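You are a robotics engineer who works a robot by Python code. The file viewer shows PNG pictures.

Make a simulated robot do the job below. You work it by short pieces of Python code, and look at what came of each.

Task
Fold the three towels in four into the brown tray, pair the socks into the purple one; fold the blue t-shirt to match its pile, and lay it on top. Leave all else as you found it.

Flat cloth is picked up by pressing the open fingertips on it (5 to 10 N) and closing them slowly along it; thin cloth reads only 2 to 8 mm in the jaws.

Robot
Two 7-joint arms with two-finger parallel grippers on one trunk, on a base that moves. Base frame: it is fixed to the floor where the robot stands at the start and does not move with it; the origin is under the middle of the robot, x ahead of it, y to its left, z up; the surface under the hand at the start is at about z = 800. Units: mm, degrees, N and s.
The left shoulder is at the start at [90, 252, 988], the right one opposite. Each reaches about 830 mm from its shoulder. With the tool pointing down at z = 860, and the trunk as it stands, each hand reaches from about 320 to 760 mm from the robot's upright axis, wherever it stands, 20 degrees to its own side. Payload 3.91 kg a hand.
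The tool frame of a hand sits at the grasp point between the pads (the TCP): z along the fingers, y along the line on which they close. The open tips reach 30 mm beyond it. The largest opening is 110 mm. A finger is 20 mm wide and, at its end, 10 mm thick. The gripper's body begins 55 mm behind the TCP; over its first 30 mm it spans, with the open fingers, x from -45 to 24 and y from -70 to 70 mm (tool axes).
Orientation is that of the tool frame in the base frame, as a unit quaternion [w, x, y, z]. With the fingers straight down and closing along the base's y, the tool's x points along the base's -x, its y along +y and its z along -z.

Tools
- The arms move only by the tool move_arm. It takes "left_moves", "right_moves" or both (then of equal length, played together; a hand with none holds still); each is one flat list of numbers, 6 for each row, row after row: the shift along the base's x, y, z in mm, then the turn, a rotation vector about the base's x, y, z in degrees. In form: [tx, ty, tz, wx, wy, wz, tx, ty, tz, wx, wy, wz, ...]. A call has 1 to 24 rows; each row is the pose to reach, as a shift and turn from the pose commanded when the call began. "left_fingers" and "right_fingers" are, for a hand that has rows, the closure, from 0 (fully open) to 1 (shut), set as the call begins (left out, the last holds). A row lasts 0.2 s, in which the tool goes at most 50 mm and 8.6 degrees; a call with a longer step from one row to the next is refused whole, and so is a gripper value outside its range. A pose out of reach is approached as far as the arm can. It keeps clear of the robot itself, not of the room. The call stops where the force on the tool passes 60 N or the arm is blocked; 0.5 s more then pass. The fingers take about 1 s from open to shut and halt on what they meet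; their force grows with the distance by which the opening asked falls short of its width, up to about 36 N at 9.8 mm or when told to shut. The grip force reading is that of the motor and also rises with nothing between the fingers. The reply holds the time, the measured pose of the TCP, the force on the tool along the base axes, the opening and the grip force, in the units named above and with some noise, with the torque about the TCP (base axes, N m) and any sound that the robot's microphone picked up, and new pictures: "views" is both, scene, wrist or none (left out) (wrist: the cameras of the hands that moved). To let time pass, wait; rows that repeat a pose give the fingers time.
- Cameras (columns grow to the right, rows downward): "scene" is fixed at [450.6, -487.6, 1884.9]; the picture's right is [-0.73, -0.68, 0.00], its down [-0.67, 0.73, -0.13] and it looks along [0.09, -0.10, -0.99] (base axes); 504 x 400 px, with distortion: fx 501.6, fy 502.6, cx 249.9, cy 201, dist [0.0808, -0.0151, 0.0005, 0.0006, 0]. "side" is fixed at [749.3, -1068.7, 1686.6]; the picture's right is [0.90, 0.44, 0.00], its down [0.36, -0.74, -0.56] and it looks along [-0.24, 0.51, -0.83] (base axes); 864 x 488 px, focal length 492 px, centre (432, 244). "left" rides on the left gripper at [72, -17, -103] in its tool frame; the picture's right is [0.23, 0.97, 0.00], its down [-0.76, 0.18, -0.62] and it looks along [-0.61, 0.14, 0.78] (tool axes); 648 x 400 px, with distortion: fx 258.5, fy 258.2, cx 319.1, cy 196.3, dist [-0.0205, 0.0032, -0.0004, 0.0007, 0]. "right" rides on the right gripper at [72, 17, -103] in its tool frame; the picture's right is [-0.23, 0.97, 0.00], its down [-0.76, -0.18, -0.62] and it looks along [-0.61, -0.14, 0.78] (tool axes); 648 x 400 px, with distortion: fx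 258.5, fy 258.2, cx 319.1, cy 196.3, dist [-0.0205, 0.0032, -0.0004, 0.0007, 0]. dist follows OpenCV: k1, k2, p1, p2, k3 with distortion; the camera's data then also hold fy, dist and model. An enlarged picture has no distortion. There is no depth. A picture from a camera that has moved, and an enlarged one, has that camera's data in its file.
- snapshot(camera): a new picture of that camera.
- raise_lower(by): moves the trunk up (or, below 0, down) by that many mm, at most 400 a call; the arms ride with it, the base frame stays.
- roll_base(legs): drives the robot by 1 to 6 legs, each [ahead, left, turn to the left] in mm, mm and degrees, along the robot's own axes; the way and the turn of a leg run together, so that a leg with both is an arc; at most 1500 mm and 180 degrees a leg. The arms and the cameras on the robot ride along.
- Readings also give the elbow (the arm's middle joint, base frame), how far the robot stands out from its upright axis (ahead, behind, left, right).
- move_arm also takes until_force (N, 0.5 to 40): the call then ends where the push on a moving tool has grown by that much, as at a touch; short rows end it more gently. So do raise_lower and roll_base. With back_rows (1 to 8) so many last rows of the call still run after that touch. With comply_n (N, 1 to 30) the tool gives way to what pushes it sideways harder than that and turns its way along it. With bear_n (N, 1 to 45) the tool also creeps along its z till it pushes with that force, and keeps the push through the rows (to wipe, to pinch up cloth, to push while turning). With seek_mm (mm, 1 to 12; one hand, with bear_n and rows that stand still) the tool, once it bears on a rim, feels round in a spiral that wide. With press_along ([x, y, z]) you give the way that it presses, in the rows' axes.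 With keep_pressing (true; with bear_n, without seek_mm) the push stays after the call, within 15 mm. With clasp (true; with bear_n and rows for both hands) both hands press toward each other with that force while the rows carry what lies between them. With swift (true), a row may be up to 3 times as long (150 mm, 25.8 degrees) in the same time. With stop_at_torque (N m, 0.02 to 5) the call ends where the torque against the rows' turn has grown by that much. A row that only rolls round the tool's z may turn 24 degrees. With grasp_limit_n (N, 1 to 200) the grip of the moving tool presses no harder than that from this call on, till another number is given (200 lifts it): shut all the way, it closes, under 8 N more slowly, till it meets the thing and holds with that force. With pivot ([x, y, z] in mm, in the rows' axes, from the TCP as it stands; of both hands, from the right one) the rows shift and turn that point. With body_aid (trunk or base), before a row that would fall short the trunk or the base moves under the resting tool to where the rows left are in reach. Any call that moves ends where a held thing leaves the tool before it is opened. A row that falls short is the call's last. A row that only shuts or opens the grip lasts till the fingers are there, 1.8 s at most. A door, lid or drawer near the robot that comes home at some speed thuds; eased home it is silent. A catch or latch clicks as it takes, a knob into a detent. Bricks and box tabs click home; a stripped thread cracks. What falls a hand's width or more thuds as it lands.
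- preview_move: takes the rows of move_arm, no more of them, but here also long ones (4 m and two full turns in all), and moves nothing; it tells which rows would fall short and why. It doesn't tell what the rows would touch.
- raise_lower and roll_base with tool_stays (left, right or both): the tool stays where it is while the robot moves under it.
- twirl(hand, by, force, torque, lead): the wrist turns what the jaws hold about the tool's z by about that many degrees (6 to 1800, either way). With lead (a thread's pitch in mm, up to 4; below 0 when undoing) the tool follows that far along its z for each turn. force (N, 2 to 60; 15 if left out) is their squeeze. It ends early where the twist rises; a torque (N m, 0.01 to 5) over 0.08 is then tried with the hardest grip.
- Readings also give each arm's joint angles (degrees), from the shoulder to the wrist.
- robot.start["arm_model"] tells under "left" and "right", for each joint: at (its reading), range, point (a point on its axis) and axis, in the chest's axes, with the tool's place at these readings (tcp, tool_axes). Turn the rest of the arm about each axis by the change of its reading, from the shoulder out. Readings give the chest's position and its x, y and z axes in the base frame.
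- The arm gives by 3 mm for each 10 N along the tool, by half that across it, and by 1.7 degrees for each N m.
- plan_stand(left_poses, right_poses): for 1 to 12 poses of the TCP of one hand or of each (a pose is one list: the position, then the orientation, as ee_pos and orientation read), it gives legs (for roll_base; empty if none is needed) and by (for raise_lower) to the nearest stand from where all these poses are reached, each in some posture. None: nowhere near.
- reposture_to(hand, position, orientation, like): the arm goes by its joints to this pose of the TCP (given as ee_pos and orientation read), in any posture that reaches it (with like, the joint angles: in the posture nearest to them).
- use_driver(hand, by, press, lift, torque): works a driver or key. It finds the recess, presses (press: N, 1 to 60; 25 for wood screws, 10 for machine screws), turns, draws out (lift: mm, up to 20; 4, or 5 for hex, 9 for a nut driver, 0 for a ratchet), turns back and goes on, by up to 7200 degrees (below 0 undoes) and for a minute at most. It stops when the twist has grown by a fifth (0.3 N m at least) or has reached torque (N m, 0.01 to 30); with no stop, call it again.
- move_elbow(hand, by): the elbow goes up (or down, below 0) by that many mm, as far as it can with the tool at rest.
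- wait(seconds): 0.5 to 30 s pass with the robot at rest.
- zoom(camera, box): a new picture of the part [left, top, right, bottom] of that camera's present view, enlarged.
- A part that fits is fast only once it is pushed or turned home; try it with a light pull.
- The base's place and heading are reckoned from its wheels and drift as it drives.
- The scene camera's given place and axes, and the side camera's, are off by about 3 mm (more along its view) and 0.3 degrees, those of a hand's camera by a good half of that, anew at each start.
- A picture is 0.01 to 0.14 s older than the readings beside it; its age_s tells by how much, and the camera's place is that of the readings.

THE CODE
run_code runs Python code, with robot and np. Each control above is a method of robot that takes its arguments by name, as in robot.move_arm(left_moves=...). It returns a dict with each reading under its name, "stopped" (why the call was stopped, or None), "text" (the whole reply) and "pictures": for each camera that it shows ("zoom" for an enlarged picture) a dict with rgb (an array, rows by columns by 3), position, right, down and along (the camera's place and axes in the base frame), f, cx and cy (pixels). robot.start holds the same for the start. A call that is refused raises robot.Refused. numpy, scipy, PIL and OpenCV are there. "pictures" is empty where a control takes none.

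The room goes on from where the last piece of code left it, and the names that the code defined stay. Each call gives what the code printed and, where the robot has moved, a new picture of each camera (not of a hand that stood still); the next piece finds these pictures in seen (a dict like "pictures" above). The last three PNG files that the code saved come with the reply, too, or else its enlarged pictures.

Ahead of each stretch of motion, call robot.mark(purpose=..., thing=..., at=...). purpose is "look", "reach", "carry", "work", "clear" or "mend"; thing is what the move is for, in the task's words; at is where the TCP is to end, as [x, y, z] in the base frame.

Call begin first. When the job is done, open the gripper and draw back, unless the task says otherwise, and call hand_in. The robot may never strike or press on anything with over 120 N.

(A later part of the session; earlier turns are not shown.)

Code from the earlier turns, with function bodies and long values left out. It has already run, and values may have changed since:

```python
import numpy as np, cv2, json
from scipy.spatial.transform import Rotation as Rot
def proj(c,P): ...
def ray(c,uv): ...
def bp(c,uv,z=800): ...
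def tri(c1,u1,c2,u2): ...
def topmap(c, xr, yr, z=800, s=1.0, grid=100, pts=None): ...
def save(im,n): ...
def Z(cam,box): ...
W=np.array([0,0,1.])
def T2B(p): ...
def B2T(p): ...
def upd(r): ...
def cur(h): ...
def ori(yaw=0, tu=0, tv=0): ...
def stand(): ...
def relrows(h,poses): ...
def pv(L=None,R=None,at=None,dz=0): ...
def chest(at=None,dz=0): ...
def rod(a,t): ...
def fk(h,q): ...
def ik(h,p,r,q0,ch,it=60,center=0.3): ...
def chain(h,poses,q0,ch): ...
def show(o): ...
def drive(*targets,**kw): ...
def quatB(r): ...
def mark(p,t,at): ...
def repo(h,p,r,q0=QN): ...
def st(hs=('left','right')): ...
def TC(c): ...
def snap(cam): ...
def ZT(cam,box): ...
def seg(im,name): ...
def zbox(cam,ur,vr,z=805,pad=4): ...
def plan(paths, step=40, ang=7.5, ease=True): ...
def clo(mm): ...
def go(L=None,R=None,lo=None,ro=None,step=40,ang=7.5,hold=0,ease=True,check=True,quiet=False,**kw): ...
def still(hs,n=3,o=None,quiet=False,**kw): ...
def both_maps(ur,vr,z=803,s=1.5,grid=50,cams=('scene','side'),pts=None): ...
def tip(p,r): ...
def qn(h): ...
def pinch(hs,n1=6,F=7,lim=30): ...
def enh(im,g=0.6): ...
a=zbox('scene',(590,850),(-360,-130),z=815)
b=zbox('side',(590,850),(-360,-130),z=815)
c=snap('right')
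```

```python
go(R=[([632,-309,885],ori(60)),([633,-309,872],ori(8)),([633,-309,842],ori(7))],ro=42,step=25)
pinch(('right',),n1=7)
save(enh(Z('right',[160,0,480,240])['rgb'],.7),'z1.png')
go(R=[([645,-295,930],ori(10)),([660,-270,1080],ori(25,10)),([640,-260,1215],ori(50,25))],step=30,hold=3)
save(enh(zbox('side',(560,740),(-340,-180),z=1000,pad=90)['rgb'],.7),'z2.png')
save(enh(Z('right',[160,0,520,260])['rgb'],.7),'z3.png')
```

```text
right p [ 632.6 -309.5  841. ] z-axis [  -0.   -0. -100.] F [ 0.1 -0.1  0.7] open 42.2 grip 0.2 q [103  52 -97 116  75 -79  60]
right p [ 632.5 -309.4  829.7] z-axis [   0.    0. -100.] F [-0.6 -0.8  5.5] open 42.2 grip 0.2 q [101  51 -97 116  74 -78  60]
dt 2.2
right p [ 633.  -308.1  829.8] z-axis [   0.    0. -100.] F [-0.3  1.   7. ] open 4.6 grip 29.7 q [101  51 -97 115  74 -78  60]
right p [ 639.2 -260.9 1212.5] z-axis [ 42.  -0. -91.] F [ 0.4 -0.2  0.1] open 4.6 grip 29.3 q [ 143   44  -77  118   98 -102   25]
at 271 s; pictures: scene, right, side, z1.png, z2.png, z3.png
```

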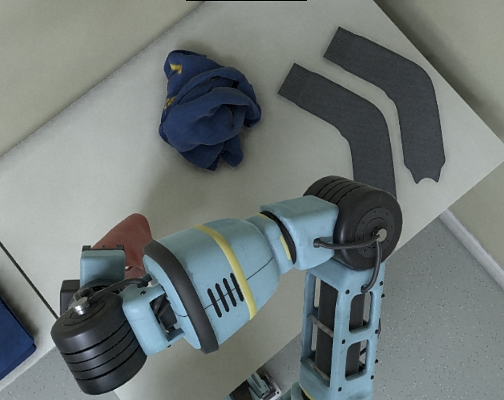

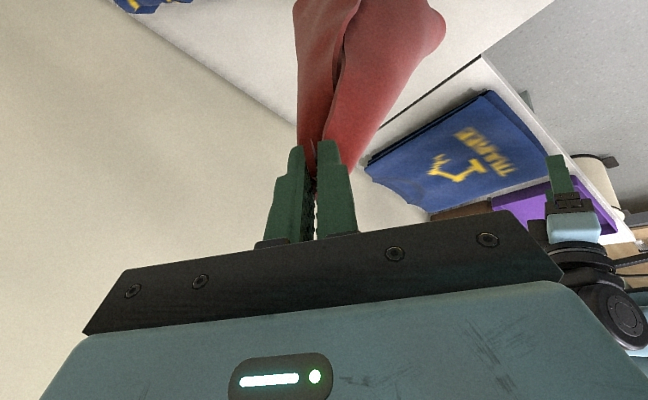

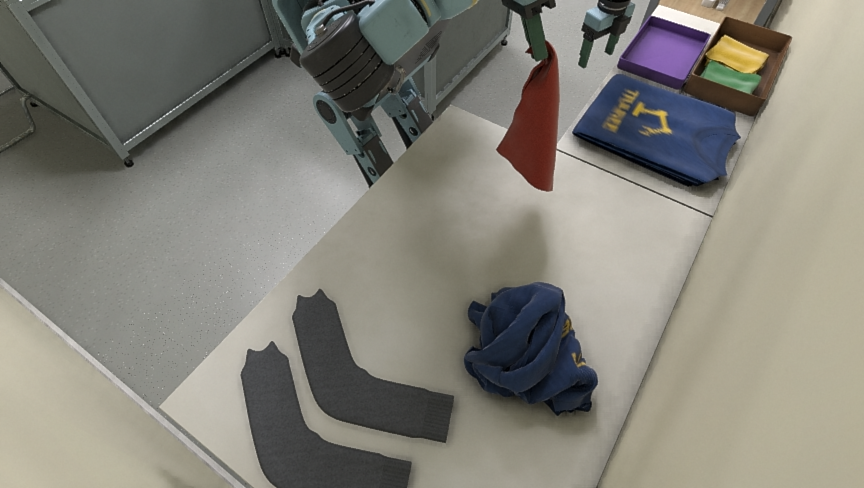

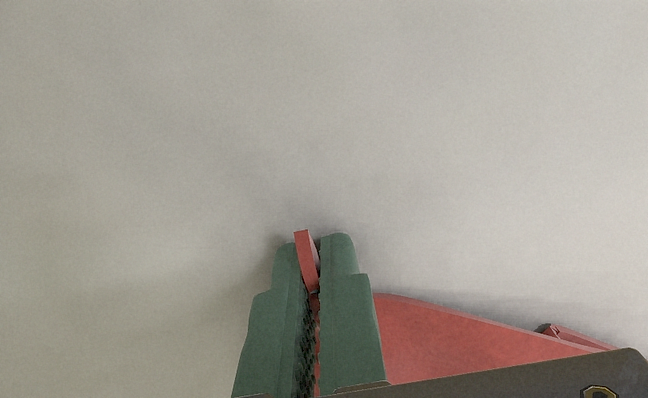

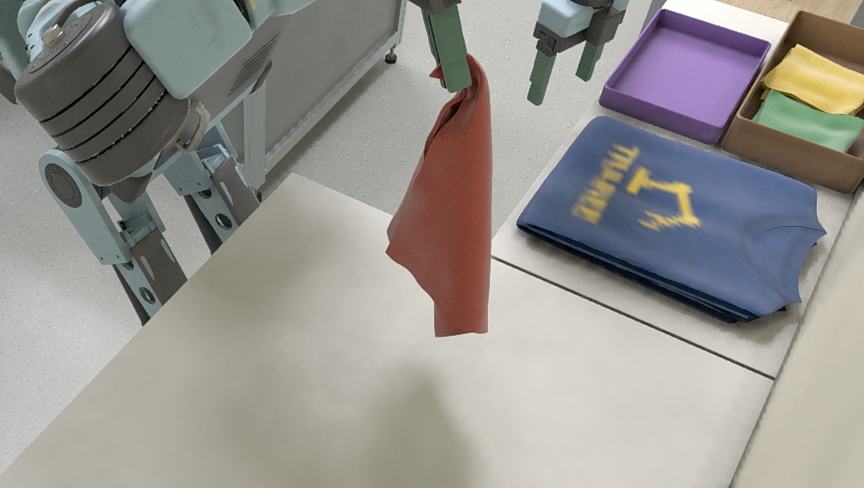

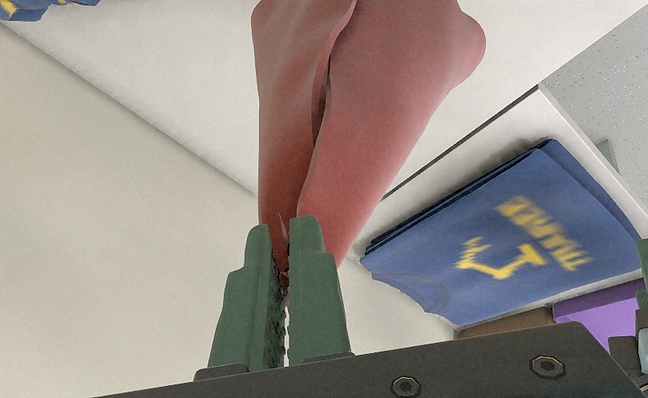

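```python
def oriz(d,xup=False):
    # tool z along d, closing axis level; camera below (default) or above
    z=np.asarray(d,float);z/=np.linalg.norm(z); y=np.cross(W,z);y/=np.linalg.norm(y)
    if xup: y=-y
    return Rot.from_matrix(np.stack([np.cross(y,z),y,z],1))
dL=np.array([0.7,-0.7,-0.25])
print(np.round(oriz(dL).as_matrix(),2))
seq=[([600,-40,965],oriz(dL)),([690,-150,940],oriz(dL))]
show(chain('left',seq,qn('left'),chest()))
show(chain('right',[([720,-230,1215],ori(-10,25))],qn('right'),chest()))
mark('mend','red towel',[600,-40,965])
go(L=[seq[0]],R=[([720,-230,1215],ori(-10,25))],step=30,ang=6,hold=4)
save(enh(zbox('side',(640,820),(-320,-140),z=1000,pad=90)['rgb'],.7),'z2.png')
save(enh(snap('left')['rgb'],.7),'z3.png')
```

```text
[[-0.2  0.7  0.7]
 [ 0.2  0.7 -0.7]
 [-1.   0.  -0.2]]
    [ 75  48 -84 142 -11 -50  69] err 0 margin 2 [452. 398. 996.]
    [ 77  25 -81 116  -6 -46  64] err 0 margin 28 [512. 284. 963.]
    [145  35 -88 101  95 -94  76] err 0 margin 21 [ 514. -498. 1299.]
PREVIEW: left hand would fall short: row 10, 11, 12, 13, 14 (row 10: joint 4 at its end (1 is at the shoulder); short by 4.0 mm and 1.0 degrees; another posture of the arm reaches the last pose; with body_aid the robot looks for a place from which the rows are in reach)
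Traceback (most recent call last):
  File "code79", line 13, in <module>
    go(L=[seq[0]],R=[([720,-230,1215],ori(-10,25))],step=30,ang=6,hold=4)
    ~~^^^^^^^^^^^^^^^^^^^^^^^^^^^^^^^^^^^^^^^^^^^^^^^^^^^^^^^^^^^^^^^^^^^
  File "code12", line 36, in go
    if 'short' in t and 'would fall short' in t: print('PREVIEW:',t); raise RuntimeError('preview short')
                                                                      ^^^^^^^^^^^^^^^^^^^^^^^^^^^^^^^^^^^
RuntimeError: preview short
at 271 s; pictures: scene, side
```

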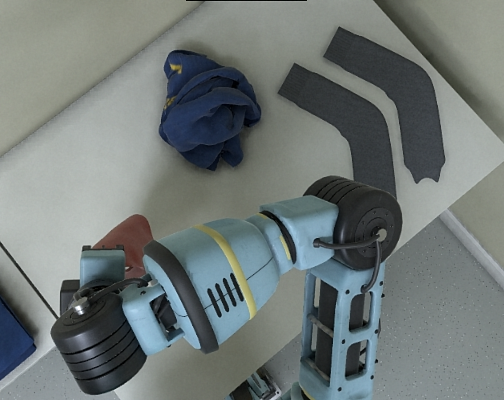

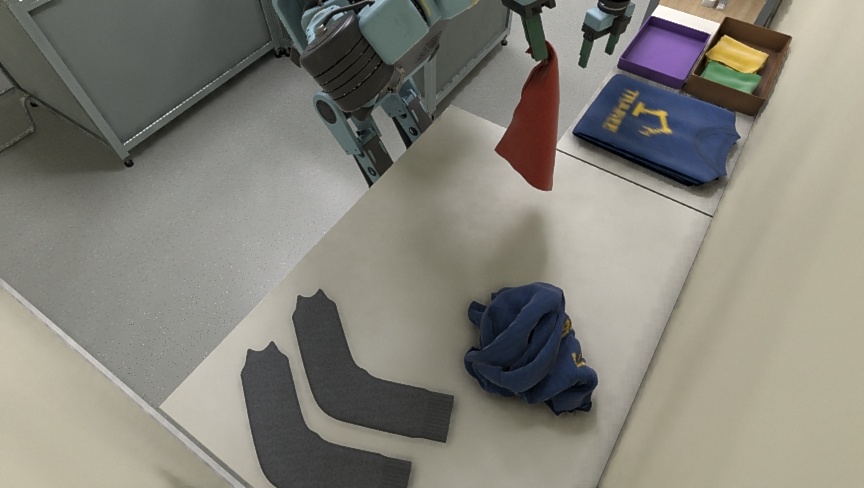

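```python
go(L=[([650,-95,965],oriz(dL))],R=[([770,-255,1215],ori(-12,25))],step=30,ang=6,hold=4)
save(enh(zbox('side',(690,870),(-340,-160),z=1000,pad=90)['rgb'],.7),'z2.png')
save(enh(Z('left',[100,0,560,280])['rgb'],.7),'z3.png')
```

```text
left p [650.  -94.8 965.5] z-axis [ 69. -68. -25.] F [0.1 0.5 1.9] open 79.8 grip 0.1 q [ 86  36 -89 130  -7 -51  74]
right p [ 770.1 -255.4 1215.1] z-axis [ 42.   0. -91.] F [ 0.5 -0.5  0. ] open 4.6 grip 29.1 q [139  34 -83  91  89 -97  68]
at 279 s; pictures: scene, right, left, side, z2.png, z3.png
```

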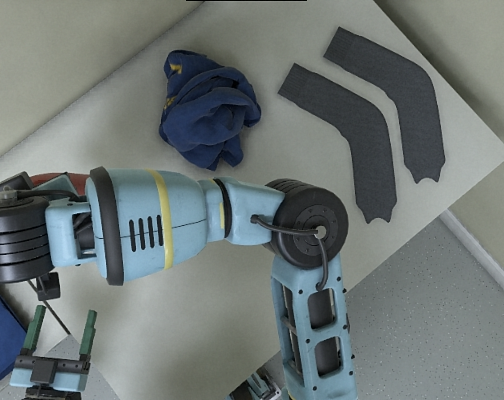

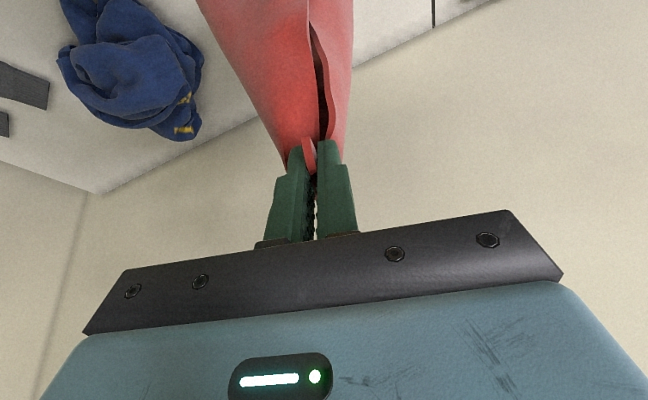

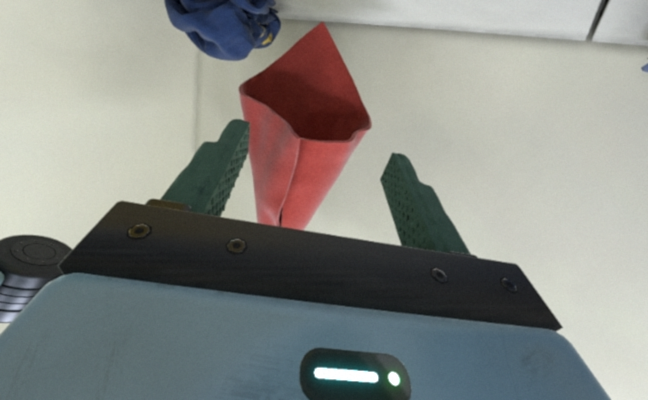

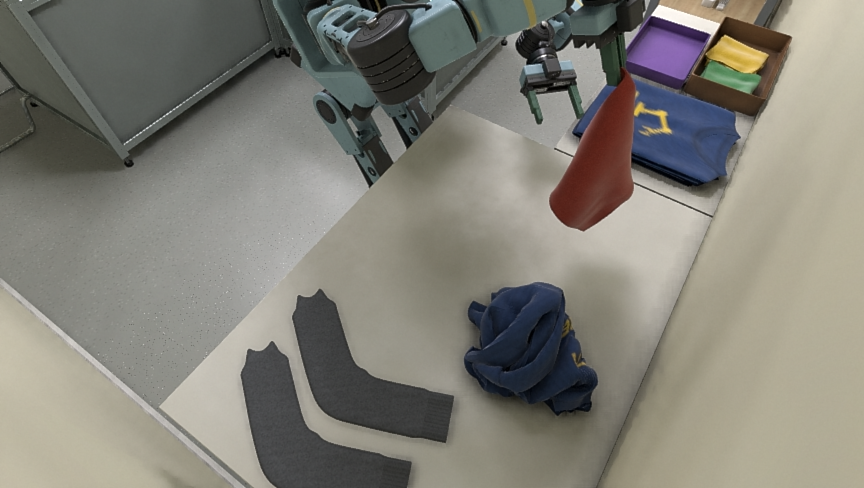

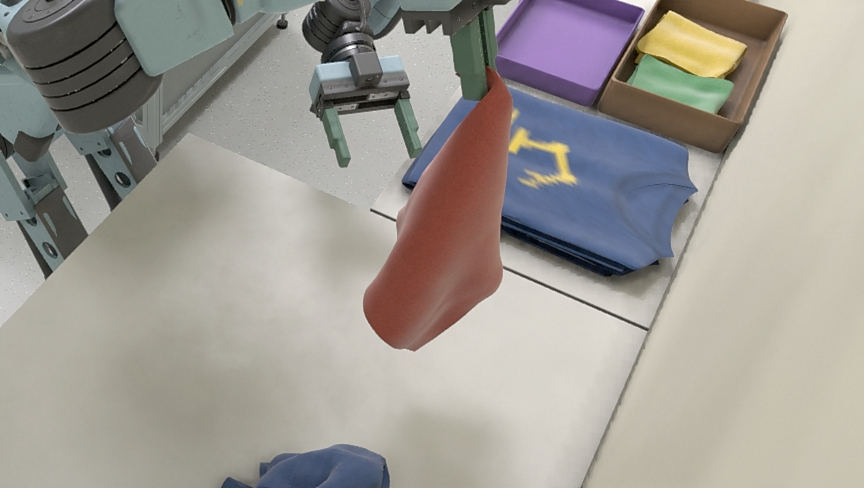

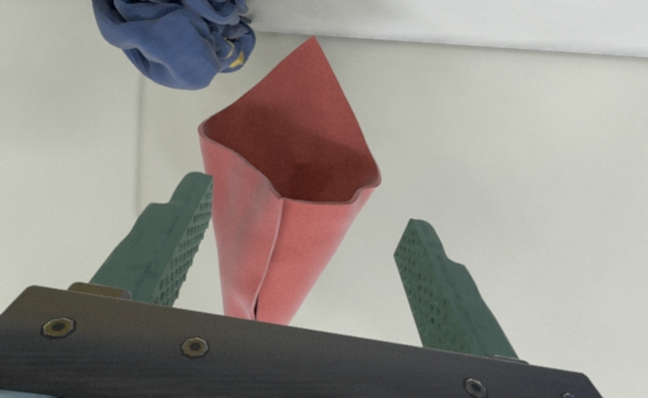

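```python
L1=ZT('left',[230,80,390,240]); save(enh(L1['rgb'],.7),'z1.png')
R1=ZT('right',[230,0,390,160]); save(enh(R1['rgb'],.7),'z2.png')
c=ZT('left',[100,0,560,280]); d=ray(c,(282,198)); 
p,r_=cur('right'); tp=p+30*r_.as_matrix()[:,2]
for t in (240,260,280,300,320): q=c['position']+t*d; print(t,q,np.linalg.norm(q-tp))
cs=ZT('side',[520,40,680,250]); save(enh(cs['rgb'],.7),'z3.png')
for t in (260,280,300): print(proj(cs,c['position']+t*d))
```

```text
240 [ 725.2 -184.6  970.2] 236.0273322570451
260 [ 739.4 -198.1  974.3] 225.4128562549643
280 [ 753.7 -211.5  978.3] 216.13192720573454
300 [ 767.9 -224.9  982.3] 208.3628185409015
320 [ 782.2 -238.4  986.3] 202.27980211319257
[384.3 255.1]
[394.4 267.8]
[404.8 280.8]
at 283 s; pictures: z1.png, z2.png, z3.png
```

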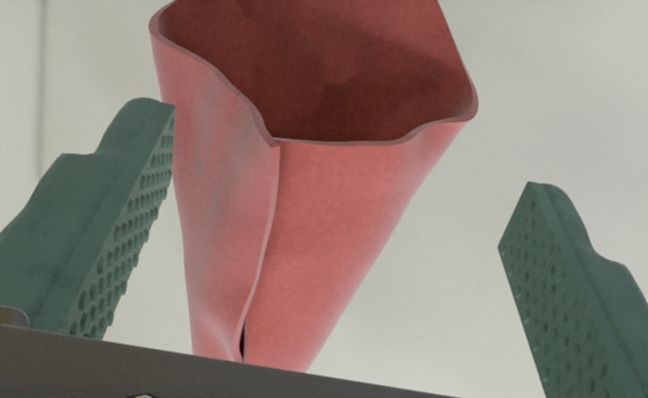

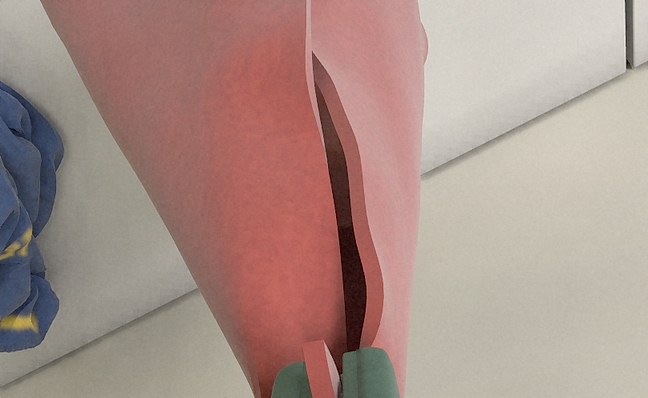

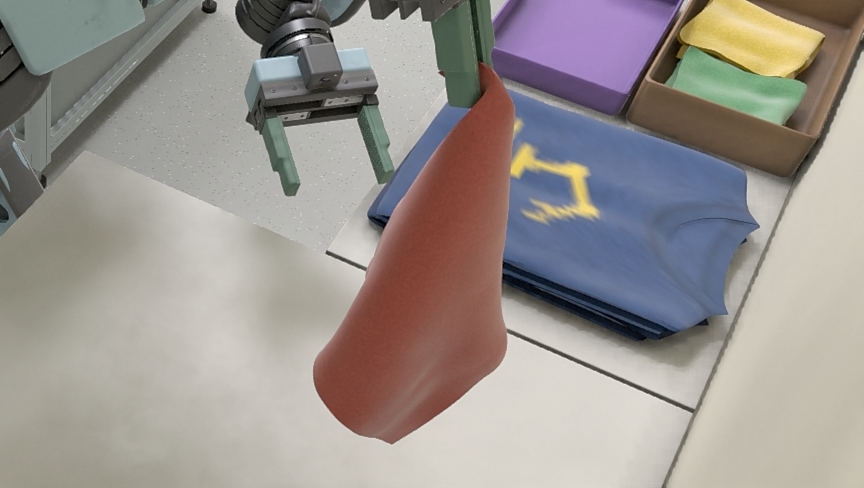

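```python
mark('mend','red towel',[630,-440,850])
go(L=[([640,50,985],ori(-40,15,-20)),([660,200,985],ori(-50))],R=[([735,-225,1215],ori(-25,20)),([650,-110,1205],ori(-49,14))],lo=40,step=30,ang=6,hold=3)
save(enh(zbox('side',(560,740),(-200,-20),z=1000,pad=90)['rgb'],.7),'z2.png')
```

```text
left p [660.  199.8 984.5] z-axis [   0.   -0. -100.] F [0.3 0.1 0.4] open 39.9 grip 0.0 q [124  58 -97 114  94 -88   6]
right p [ 650.2 -109.8 1204.7] z-axis [ 24.   0. -97.] F [ 0.2 -0.2 -0.1] open 4.6 grip 28.7 q [ 143   18  -81   97  105 -101  131]
at 287 s; pictures: scene, right, left, side, z2.png
```

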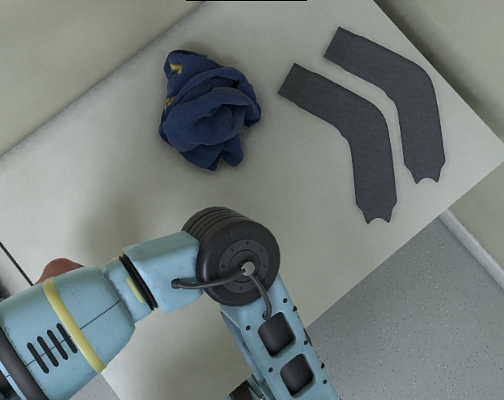

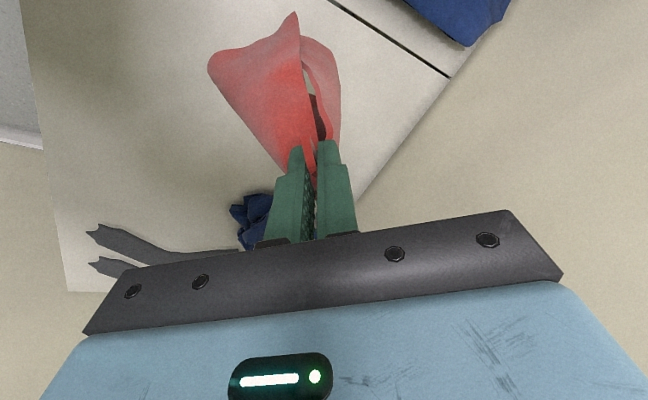

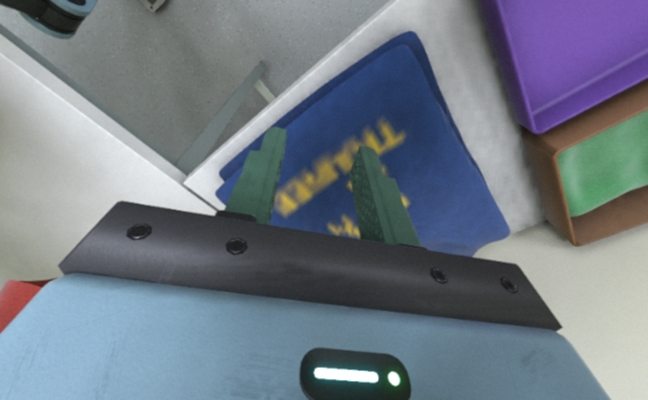

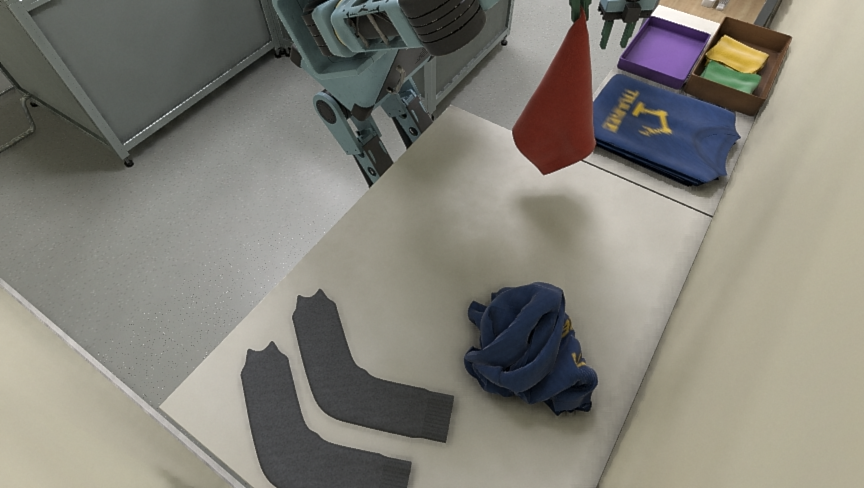

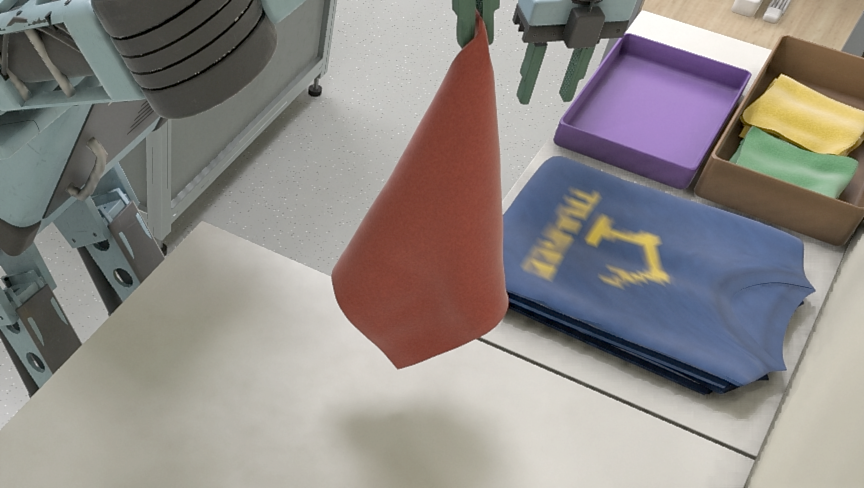

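```python
go(R=[tip([648,-130,1150],ori(-52,10)),tip([643,-175,1110],ori(-55,5)),tip([635,-270,1025],ori(-60,0)),tip([627,-385,905],ori(-65,0,8)),tip([622,-460,830],ori(-70,0,15))],step=22,hold=2)
save(both_maps((400,880),(-520,-40),z=808,s=1.3),'m1.png')
```

```text
right p [ 621.1 -468.1  858.4] z-axis [ -0.  26. -96.] F [0.4 0.2 0.5] open 4.6 grip 28.8 q [102  78 -95 110  95 -67  98]
at 296 s; pictures: scene, right, side, m1.png
```

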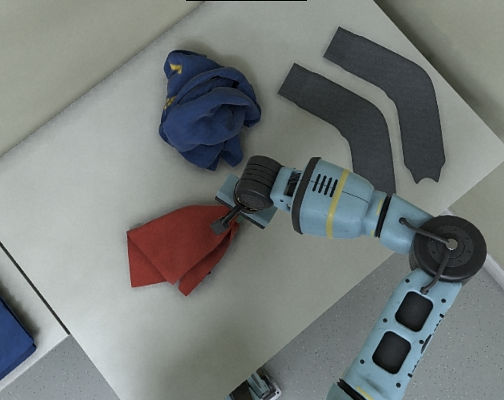

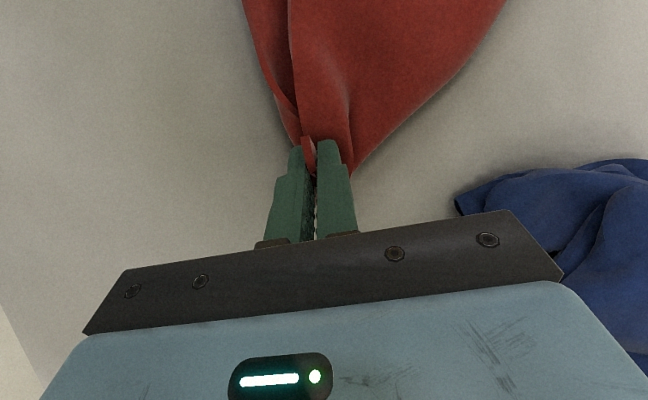

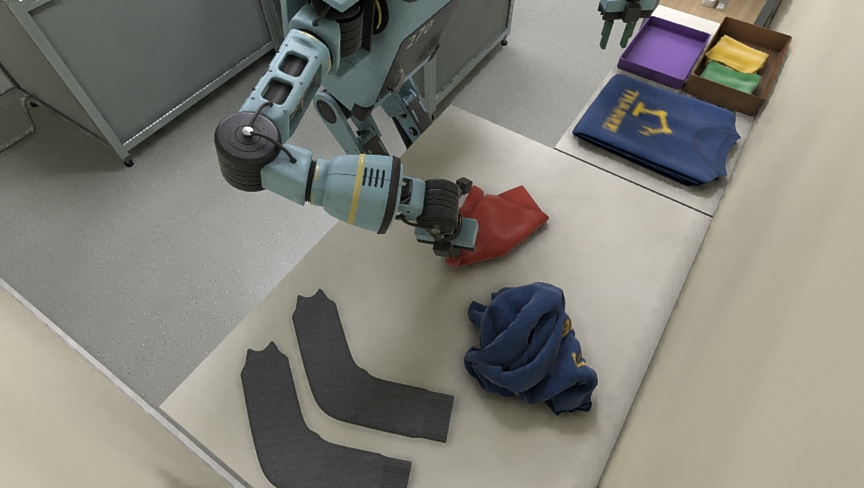

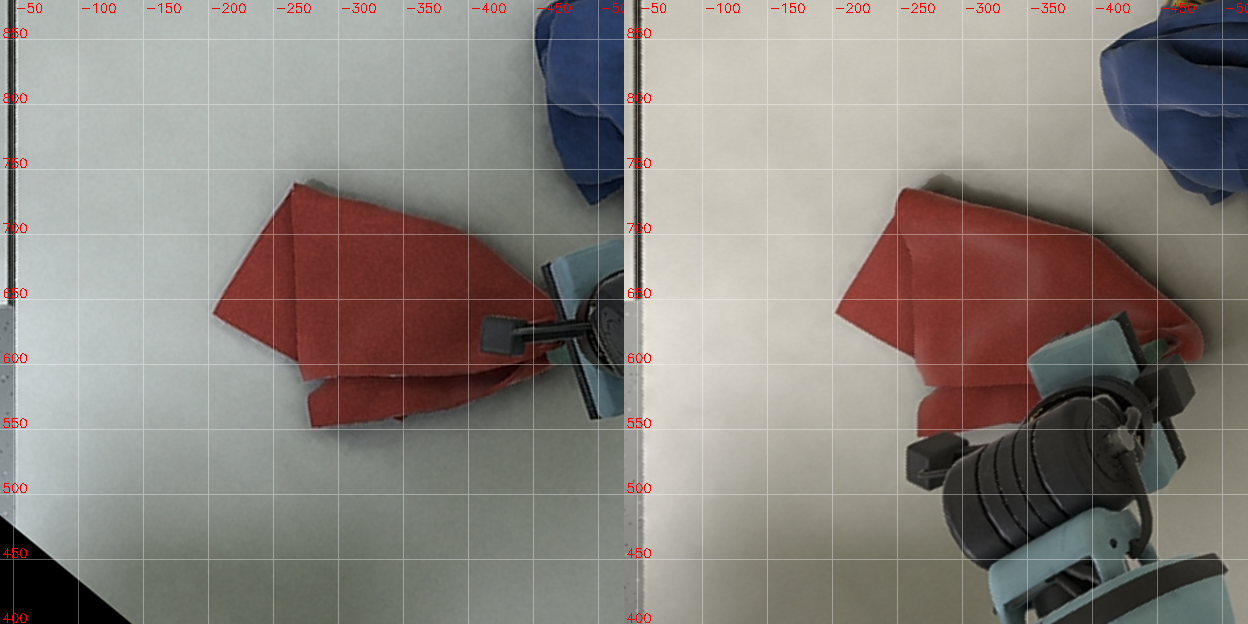

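```python
a=zbox('scene',(530,680),(-380,-190),z=812); b=zbox('side',(530,680),(-380,-190),z=812)
save(enh(a['rgb'],0.7),'z1.png'); save(enh(b['rgb'],0.7),'z2.png')
```

```text
at 296 s; pictures: z1.png, z2.png
```

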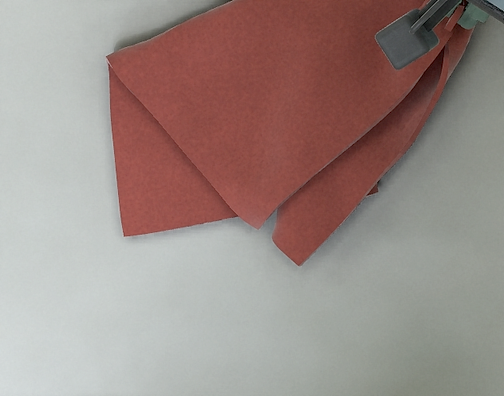

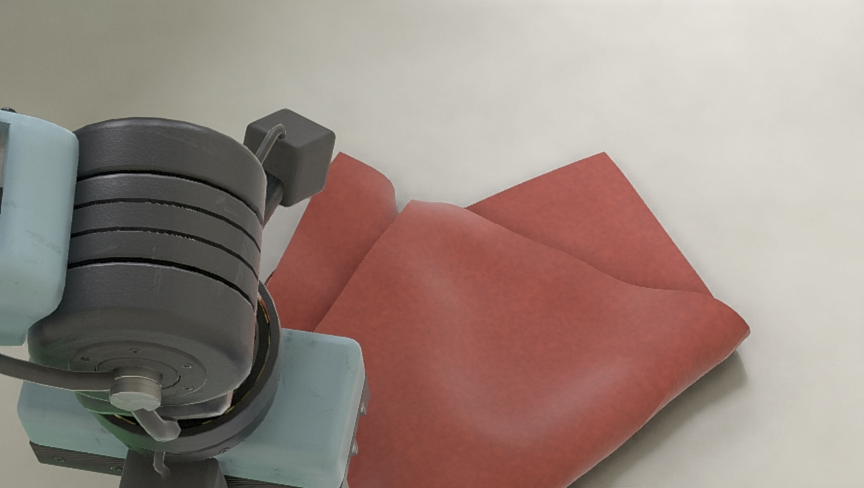

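```python
for n,p1,p2 in [('M',(260,229),(411,200)),('P',(123,236),(605,152)),('Nlobe',(300,266),(339,152)),('tube',(107,56),(749,332))]: print(n,*tri(a,p1,b,p2))
for at in [None,(180,-200,0)]:
    show(chain('left',[([606,-292,842],ori(-90,0)),([606,-292,842],ori(-90,20))],qn('left'),chest(at)))
    show(chain('right',[cur('right')],qn('right'),chest(at)))
```

```text
M [ 585.5 -275.4  811.9] 0.059708790840856424
P [ 639.9 -202.4  807.5] 0.8804209227849946
Nlobe [ 551.  -282.   827.1] 1.3742305773378067
tube [ 737.4 -268.1  821.5] 1.3533834800841276
    [ 99 -23 -94  57  76 -84  -7] err 25 margin 0 [ 544.   15. 1068.]
    [ 95 -23 -96  70  52 -88   6] err 1 margin 0 [ 538.   15. 1050.]
    [ 93  78 -84 109  94 -69  98] err 0 margin 35 [ 354. -652. 1120.]
    [105  -2 -99  84  81 -80  -2] err 0 margin 21 [ 565.    8. 1090.]
    [ 104   -2 -102   95   58  -84   13] err 0 margin 21 [ 564.    9. 1083.]
    [ 97  63 -87 113  87 -69 118] err 0 margin 31 [ 408. -734. 1099.]
at 296 s; pictures: none, as the robot has not moved
```

```python
mark('mend','red towel',[604,-285,836])
drive((175,-215,0),tool_stays='right')
go(L=[([615,-200,930],ori(-20)),([603,-282,868],ori(0))],lo=38,step=32)
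c=snap('left'); save(np.hstack([topmap(c,(540,680),(-360,-180),z=z,s=3.2,grid=50) for z in(803,808)]),'m1.png')
save(enh(Z('left',[200,40,460,240])['rgb'],.7),'z1.png')
```

```text
drive [[ -29. -133.   -0.]] None -> stand [ 175.7 -216.5   -0.5]
left p [ 603.4 -282.1  868.3] z-axis [   0.    1. -100.] F [0.4 0.8 0.3] open 36.9 grip 0.0 q [ 112    2 -103   90   87  -78   89]
at 303 s; pictures: scene, right, left, side, m1.png, z1.png
```

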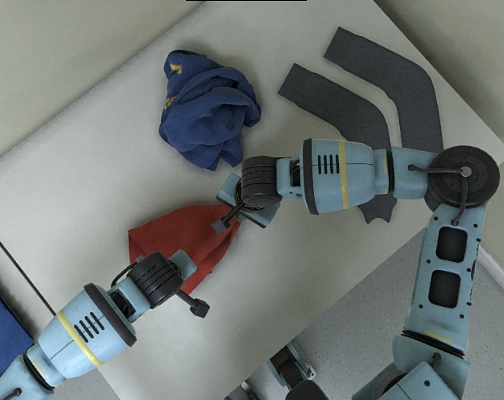

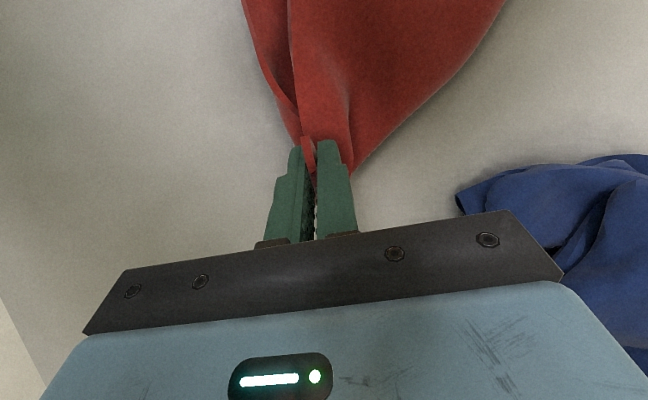

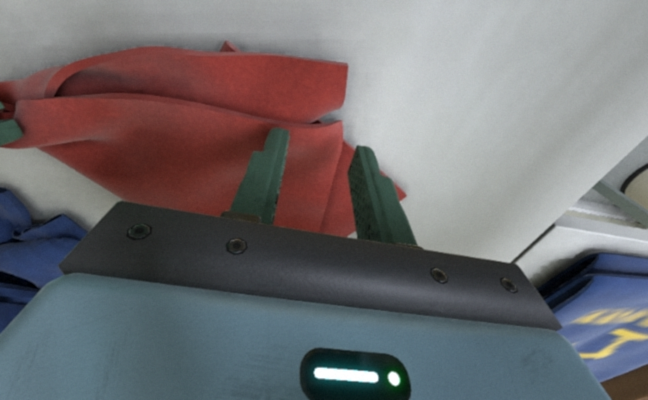

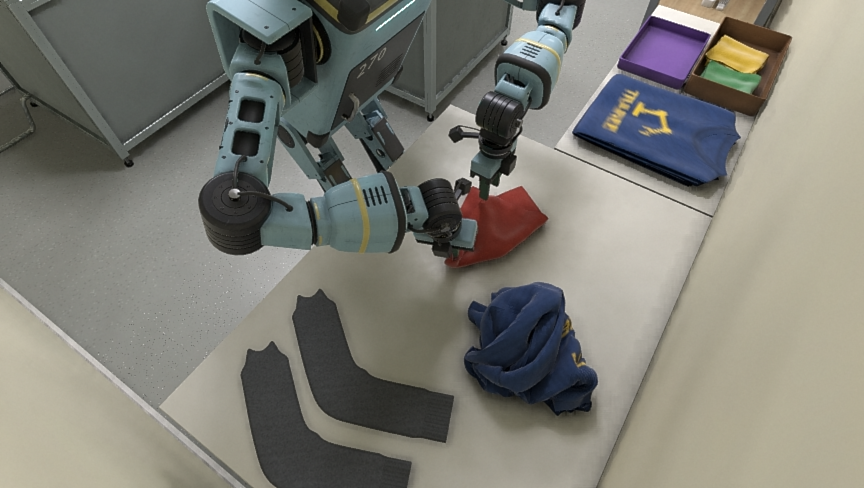

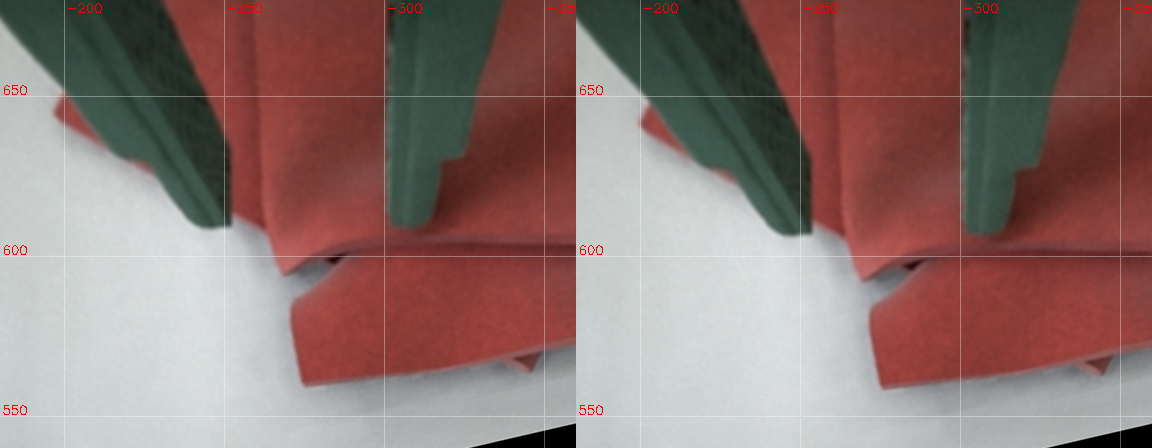

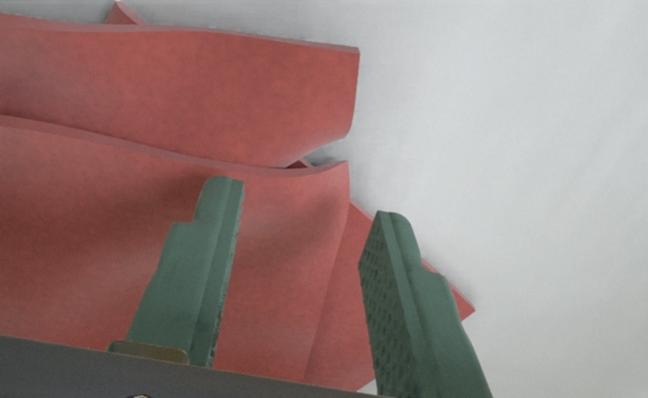

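```python
go(L=[tip([607,-277,806],ori(0,0,-4))],step=12,hold=1)
save(enh(Z('left',[200,40,460,240])['rgb'],.7),'z1.png')
save(enh(zbox('side',(560,680),(-330,-220),z=812)['rgb'],0.7),'z2.png')
```

```text
left p [ 606.7 -275.1  837.3] z-axis [   0.   -8. -100.] F [-0.6 -0.2  4.5] open 37.2 grip 0.4 q [ 108    6 -103   92   83  -72   88]
at 304 s; pictures: scene, left, side, z1.png, z2.png
```

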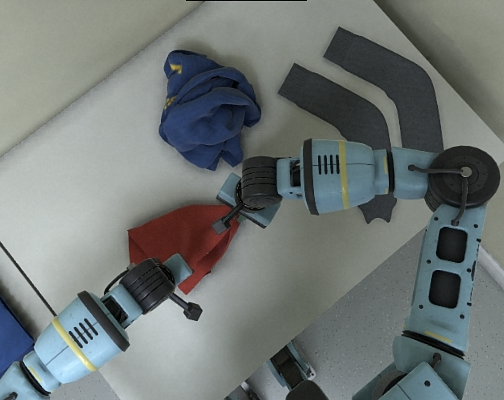

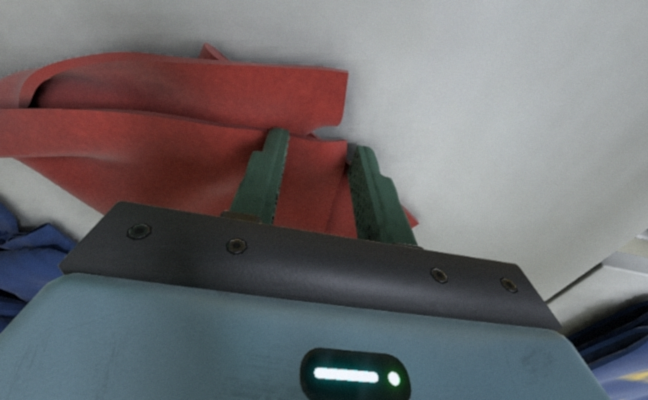

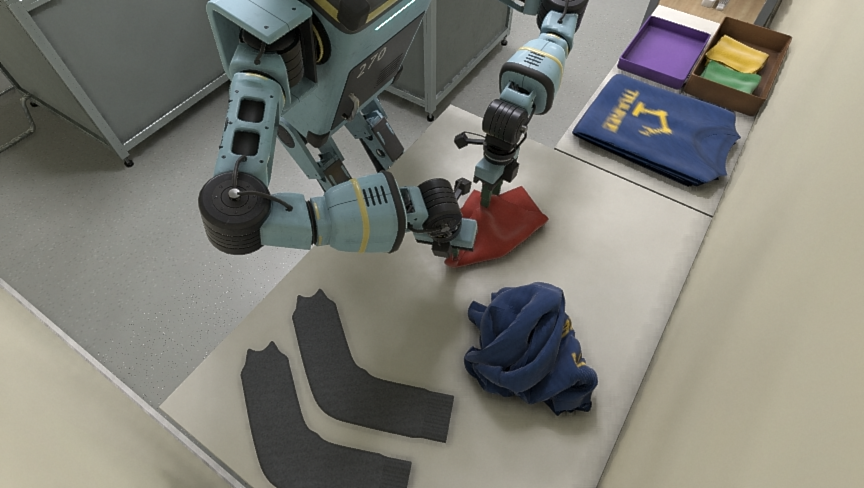

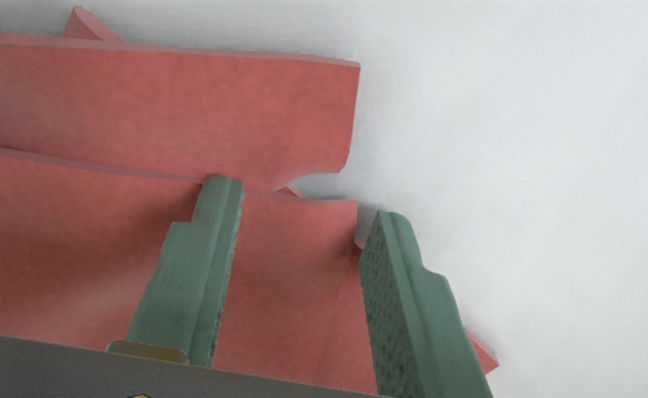

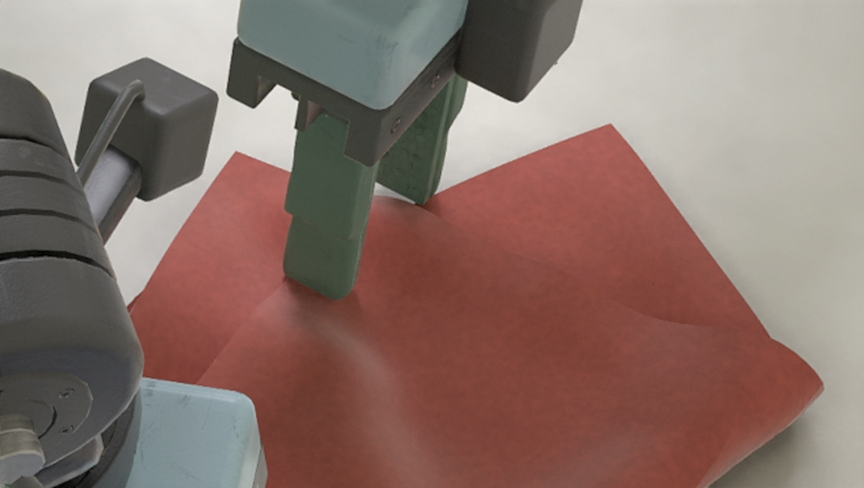

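```python
r9=ori(0,0,-9); ax=np.array([0,np.cos(np.radians(9)),-np.sin(np.radians(9))]); inner=np.array([607,-295.5,808.8])
go(L=[tip(inner+18.5*ax,r9)],quiet=True)
for o in (25,14):
    go(L=[tip(inner+o/2*ax,r9)],lo=o,step=4,quiet=True)
save(enh(Z('left',[200,40,460,240])['rgb'],.7),'z1.png')
go(L=[tip(inner+2*ax,r9)],lo=0,step=3,hold=3,grasp_limit_n=30)
save(enh(Z('left',[200,40,460,240])['rgb'],.7),'z2.png')
```

```text
left p [ 606.7 -288.8  837.5] z-axis [ -0. -16. -99.] F [0.7 1.3 3.1] open 6.1 grip 31.8 q [ 107    6 -102   91   82  -68   88]
at 308 s; pictures: scene, left, side, z1.png, z2.png
```

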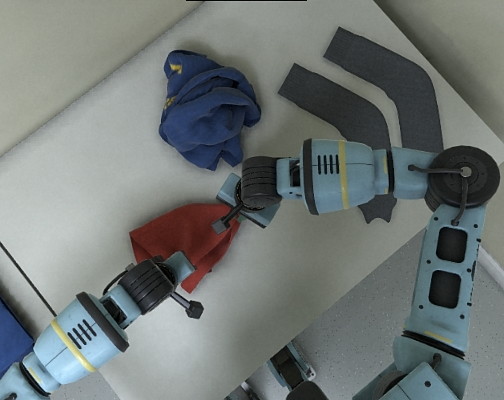

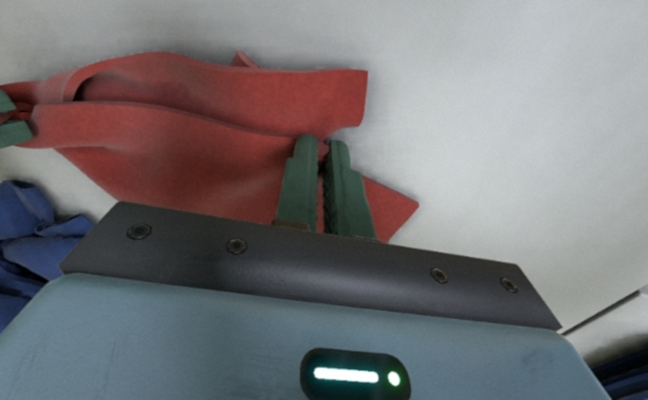

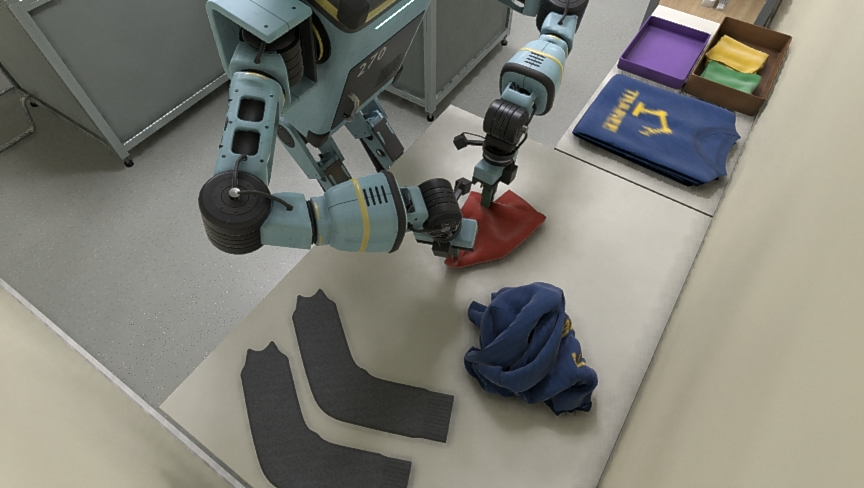

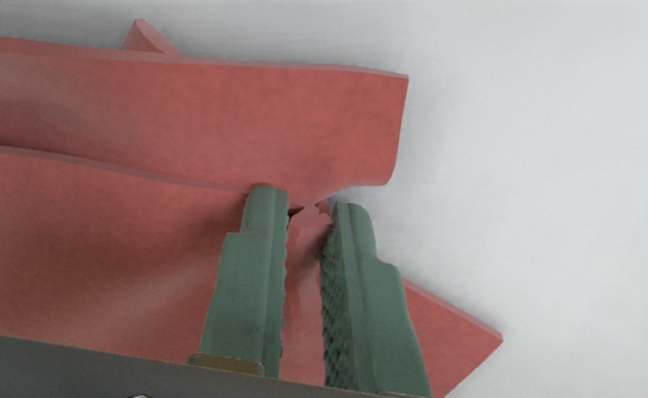

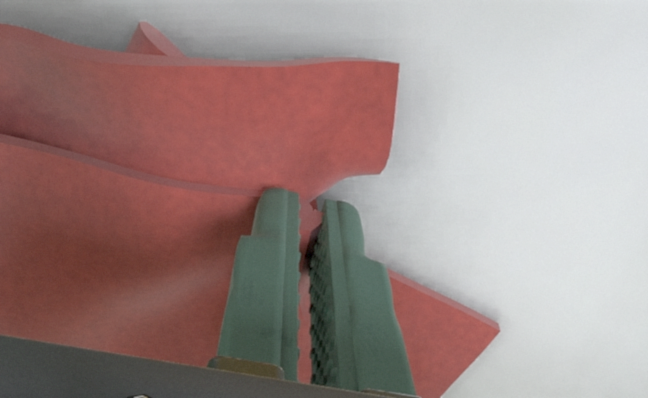

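```python
go(L=[tip([606,-290,830],ori(0,0,-5)),tip([604,-280,875],ori(0))],R=[tip([620,-460,845],ori(-60,0,10)),tip([612,-462,875],ori(-40,0,0))],step=15,ang=6,hold=1)
save(enh(Z('left',[100,0,500,260])['rgb'],.7),'z1.png')
save(enh(zbox('side',(540,760),(-480,-190),z=830)['rgb'],0.7),'z2.png')
```

```text
left p [ 604.3 -281.2  904.8] z-axis [  -0.    1. -100.] F [ 0.6  0.2 -0.1] open 5.3 grip 30.3 q [ 115    3 -100   92   90  -80   89]
right p [ 612.7 -461.7  904.7] z-axis [  -0.   -0. -100.] F [ 0.5 -0.1  0.3] open 4.6 grip 29.1 q [113  54 -98 117  85 -82 104]
at 310 s; pictures: scene, right, left, side, z1.png, z2.png
```

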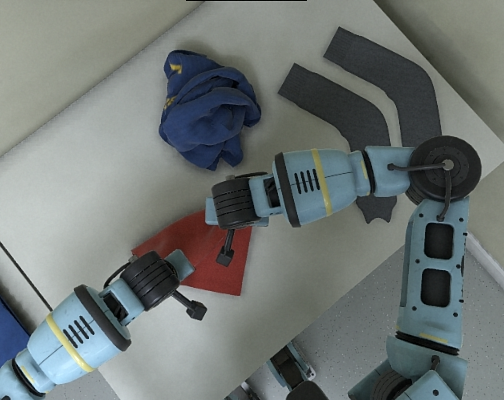

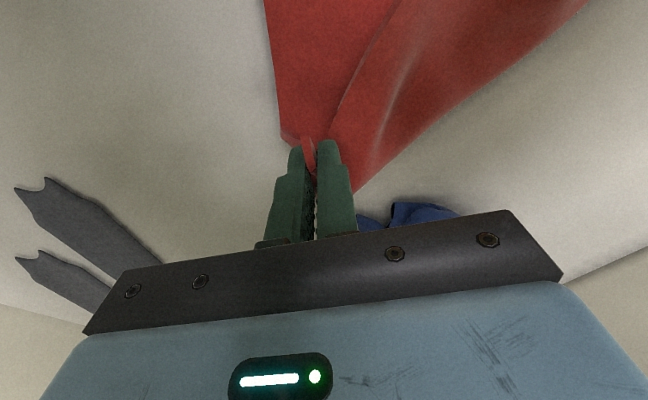

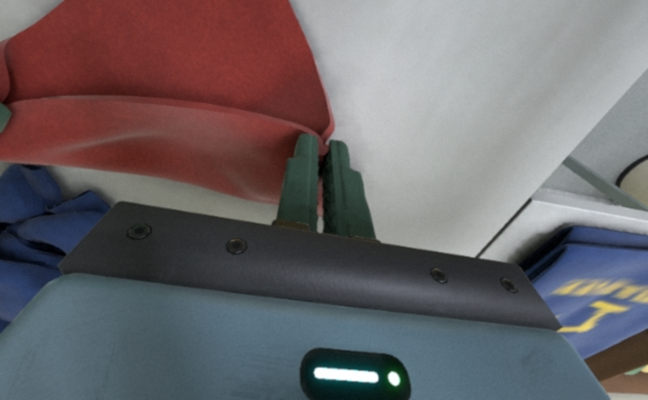

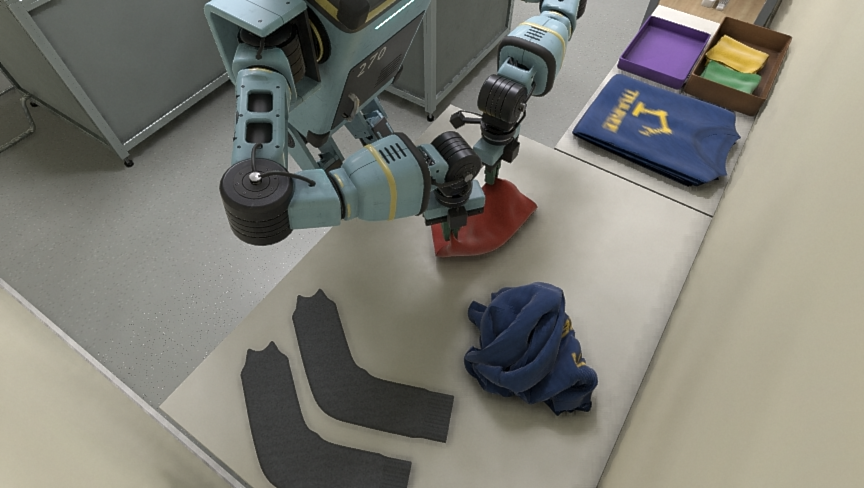

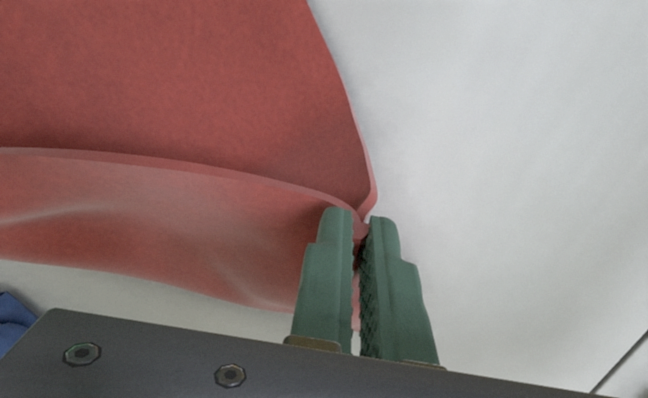

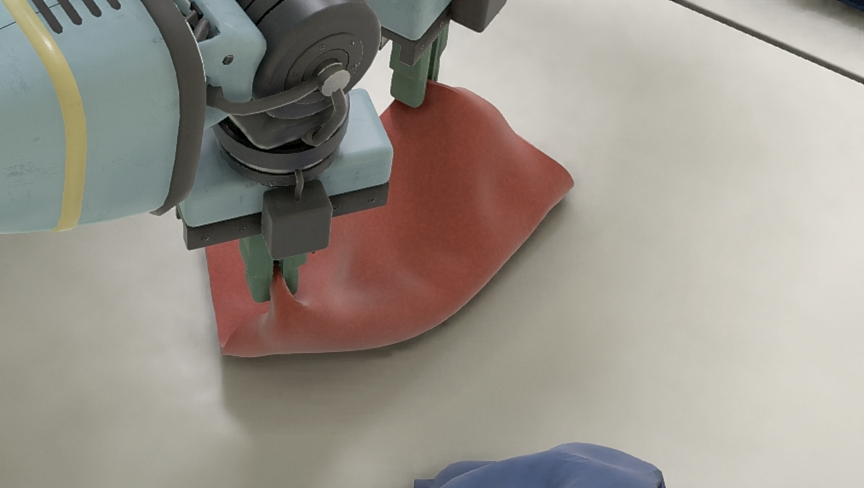

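```python
save(both_maps((400,800),(-540,-160),z=807,s=1.5),'m1.png')
save(enh(snap('left')['rgb'],.7),'z1.png')
```

```text
at 310 s; pictures: m1.png, z1.png
```

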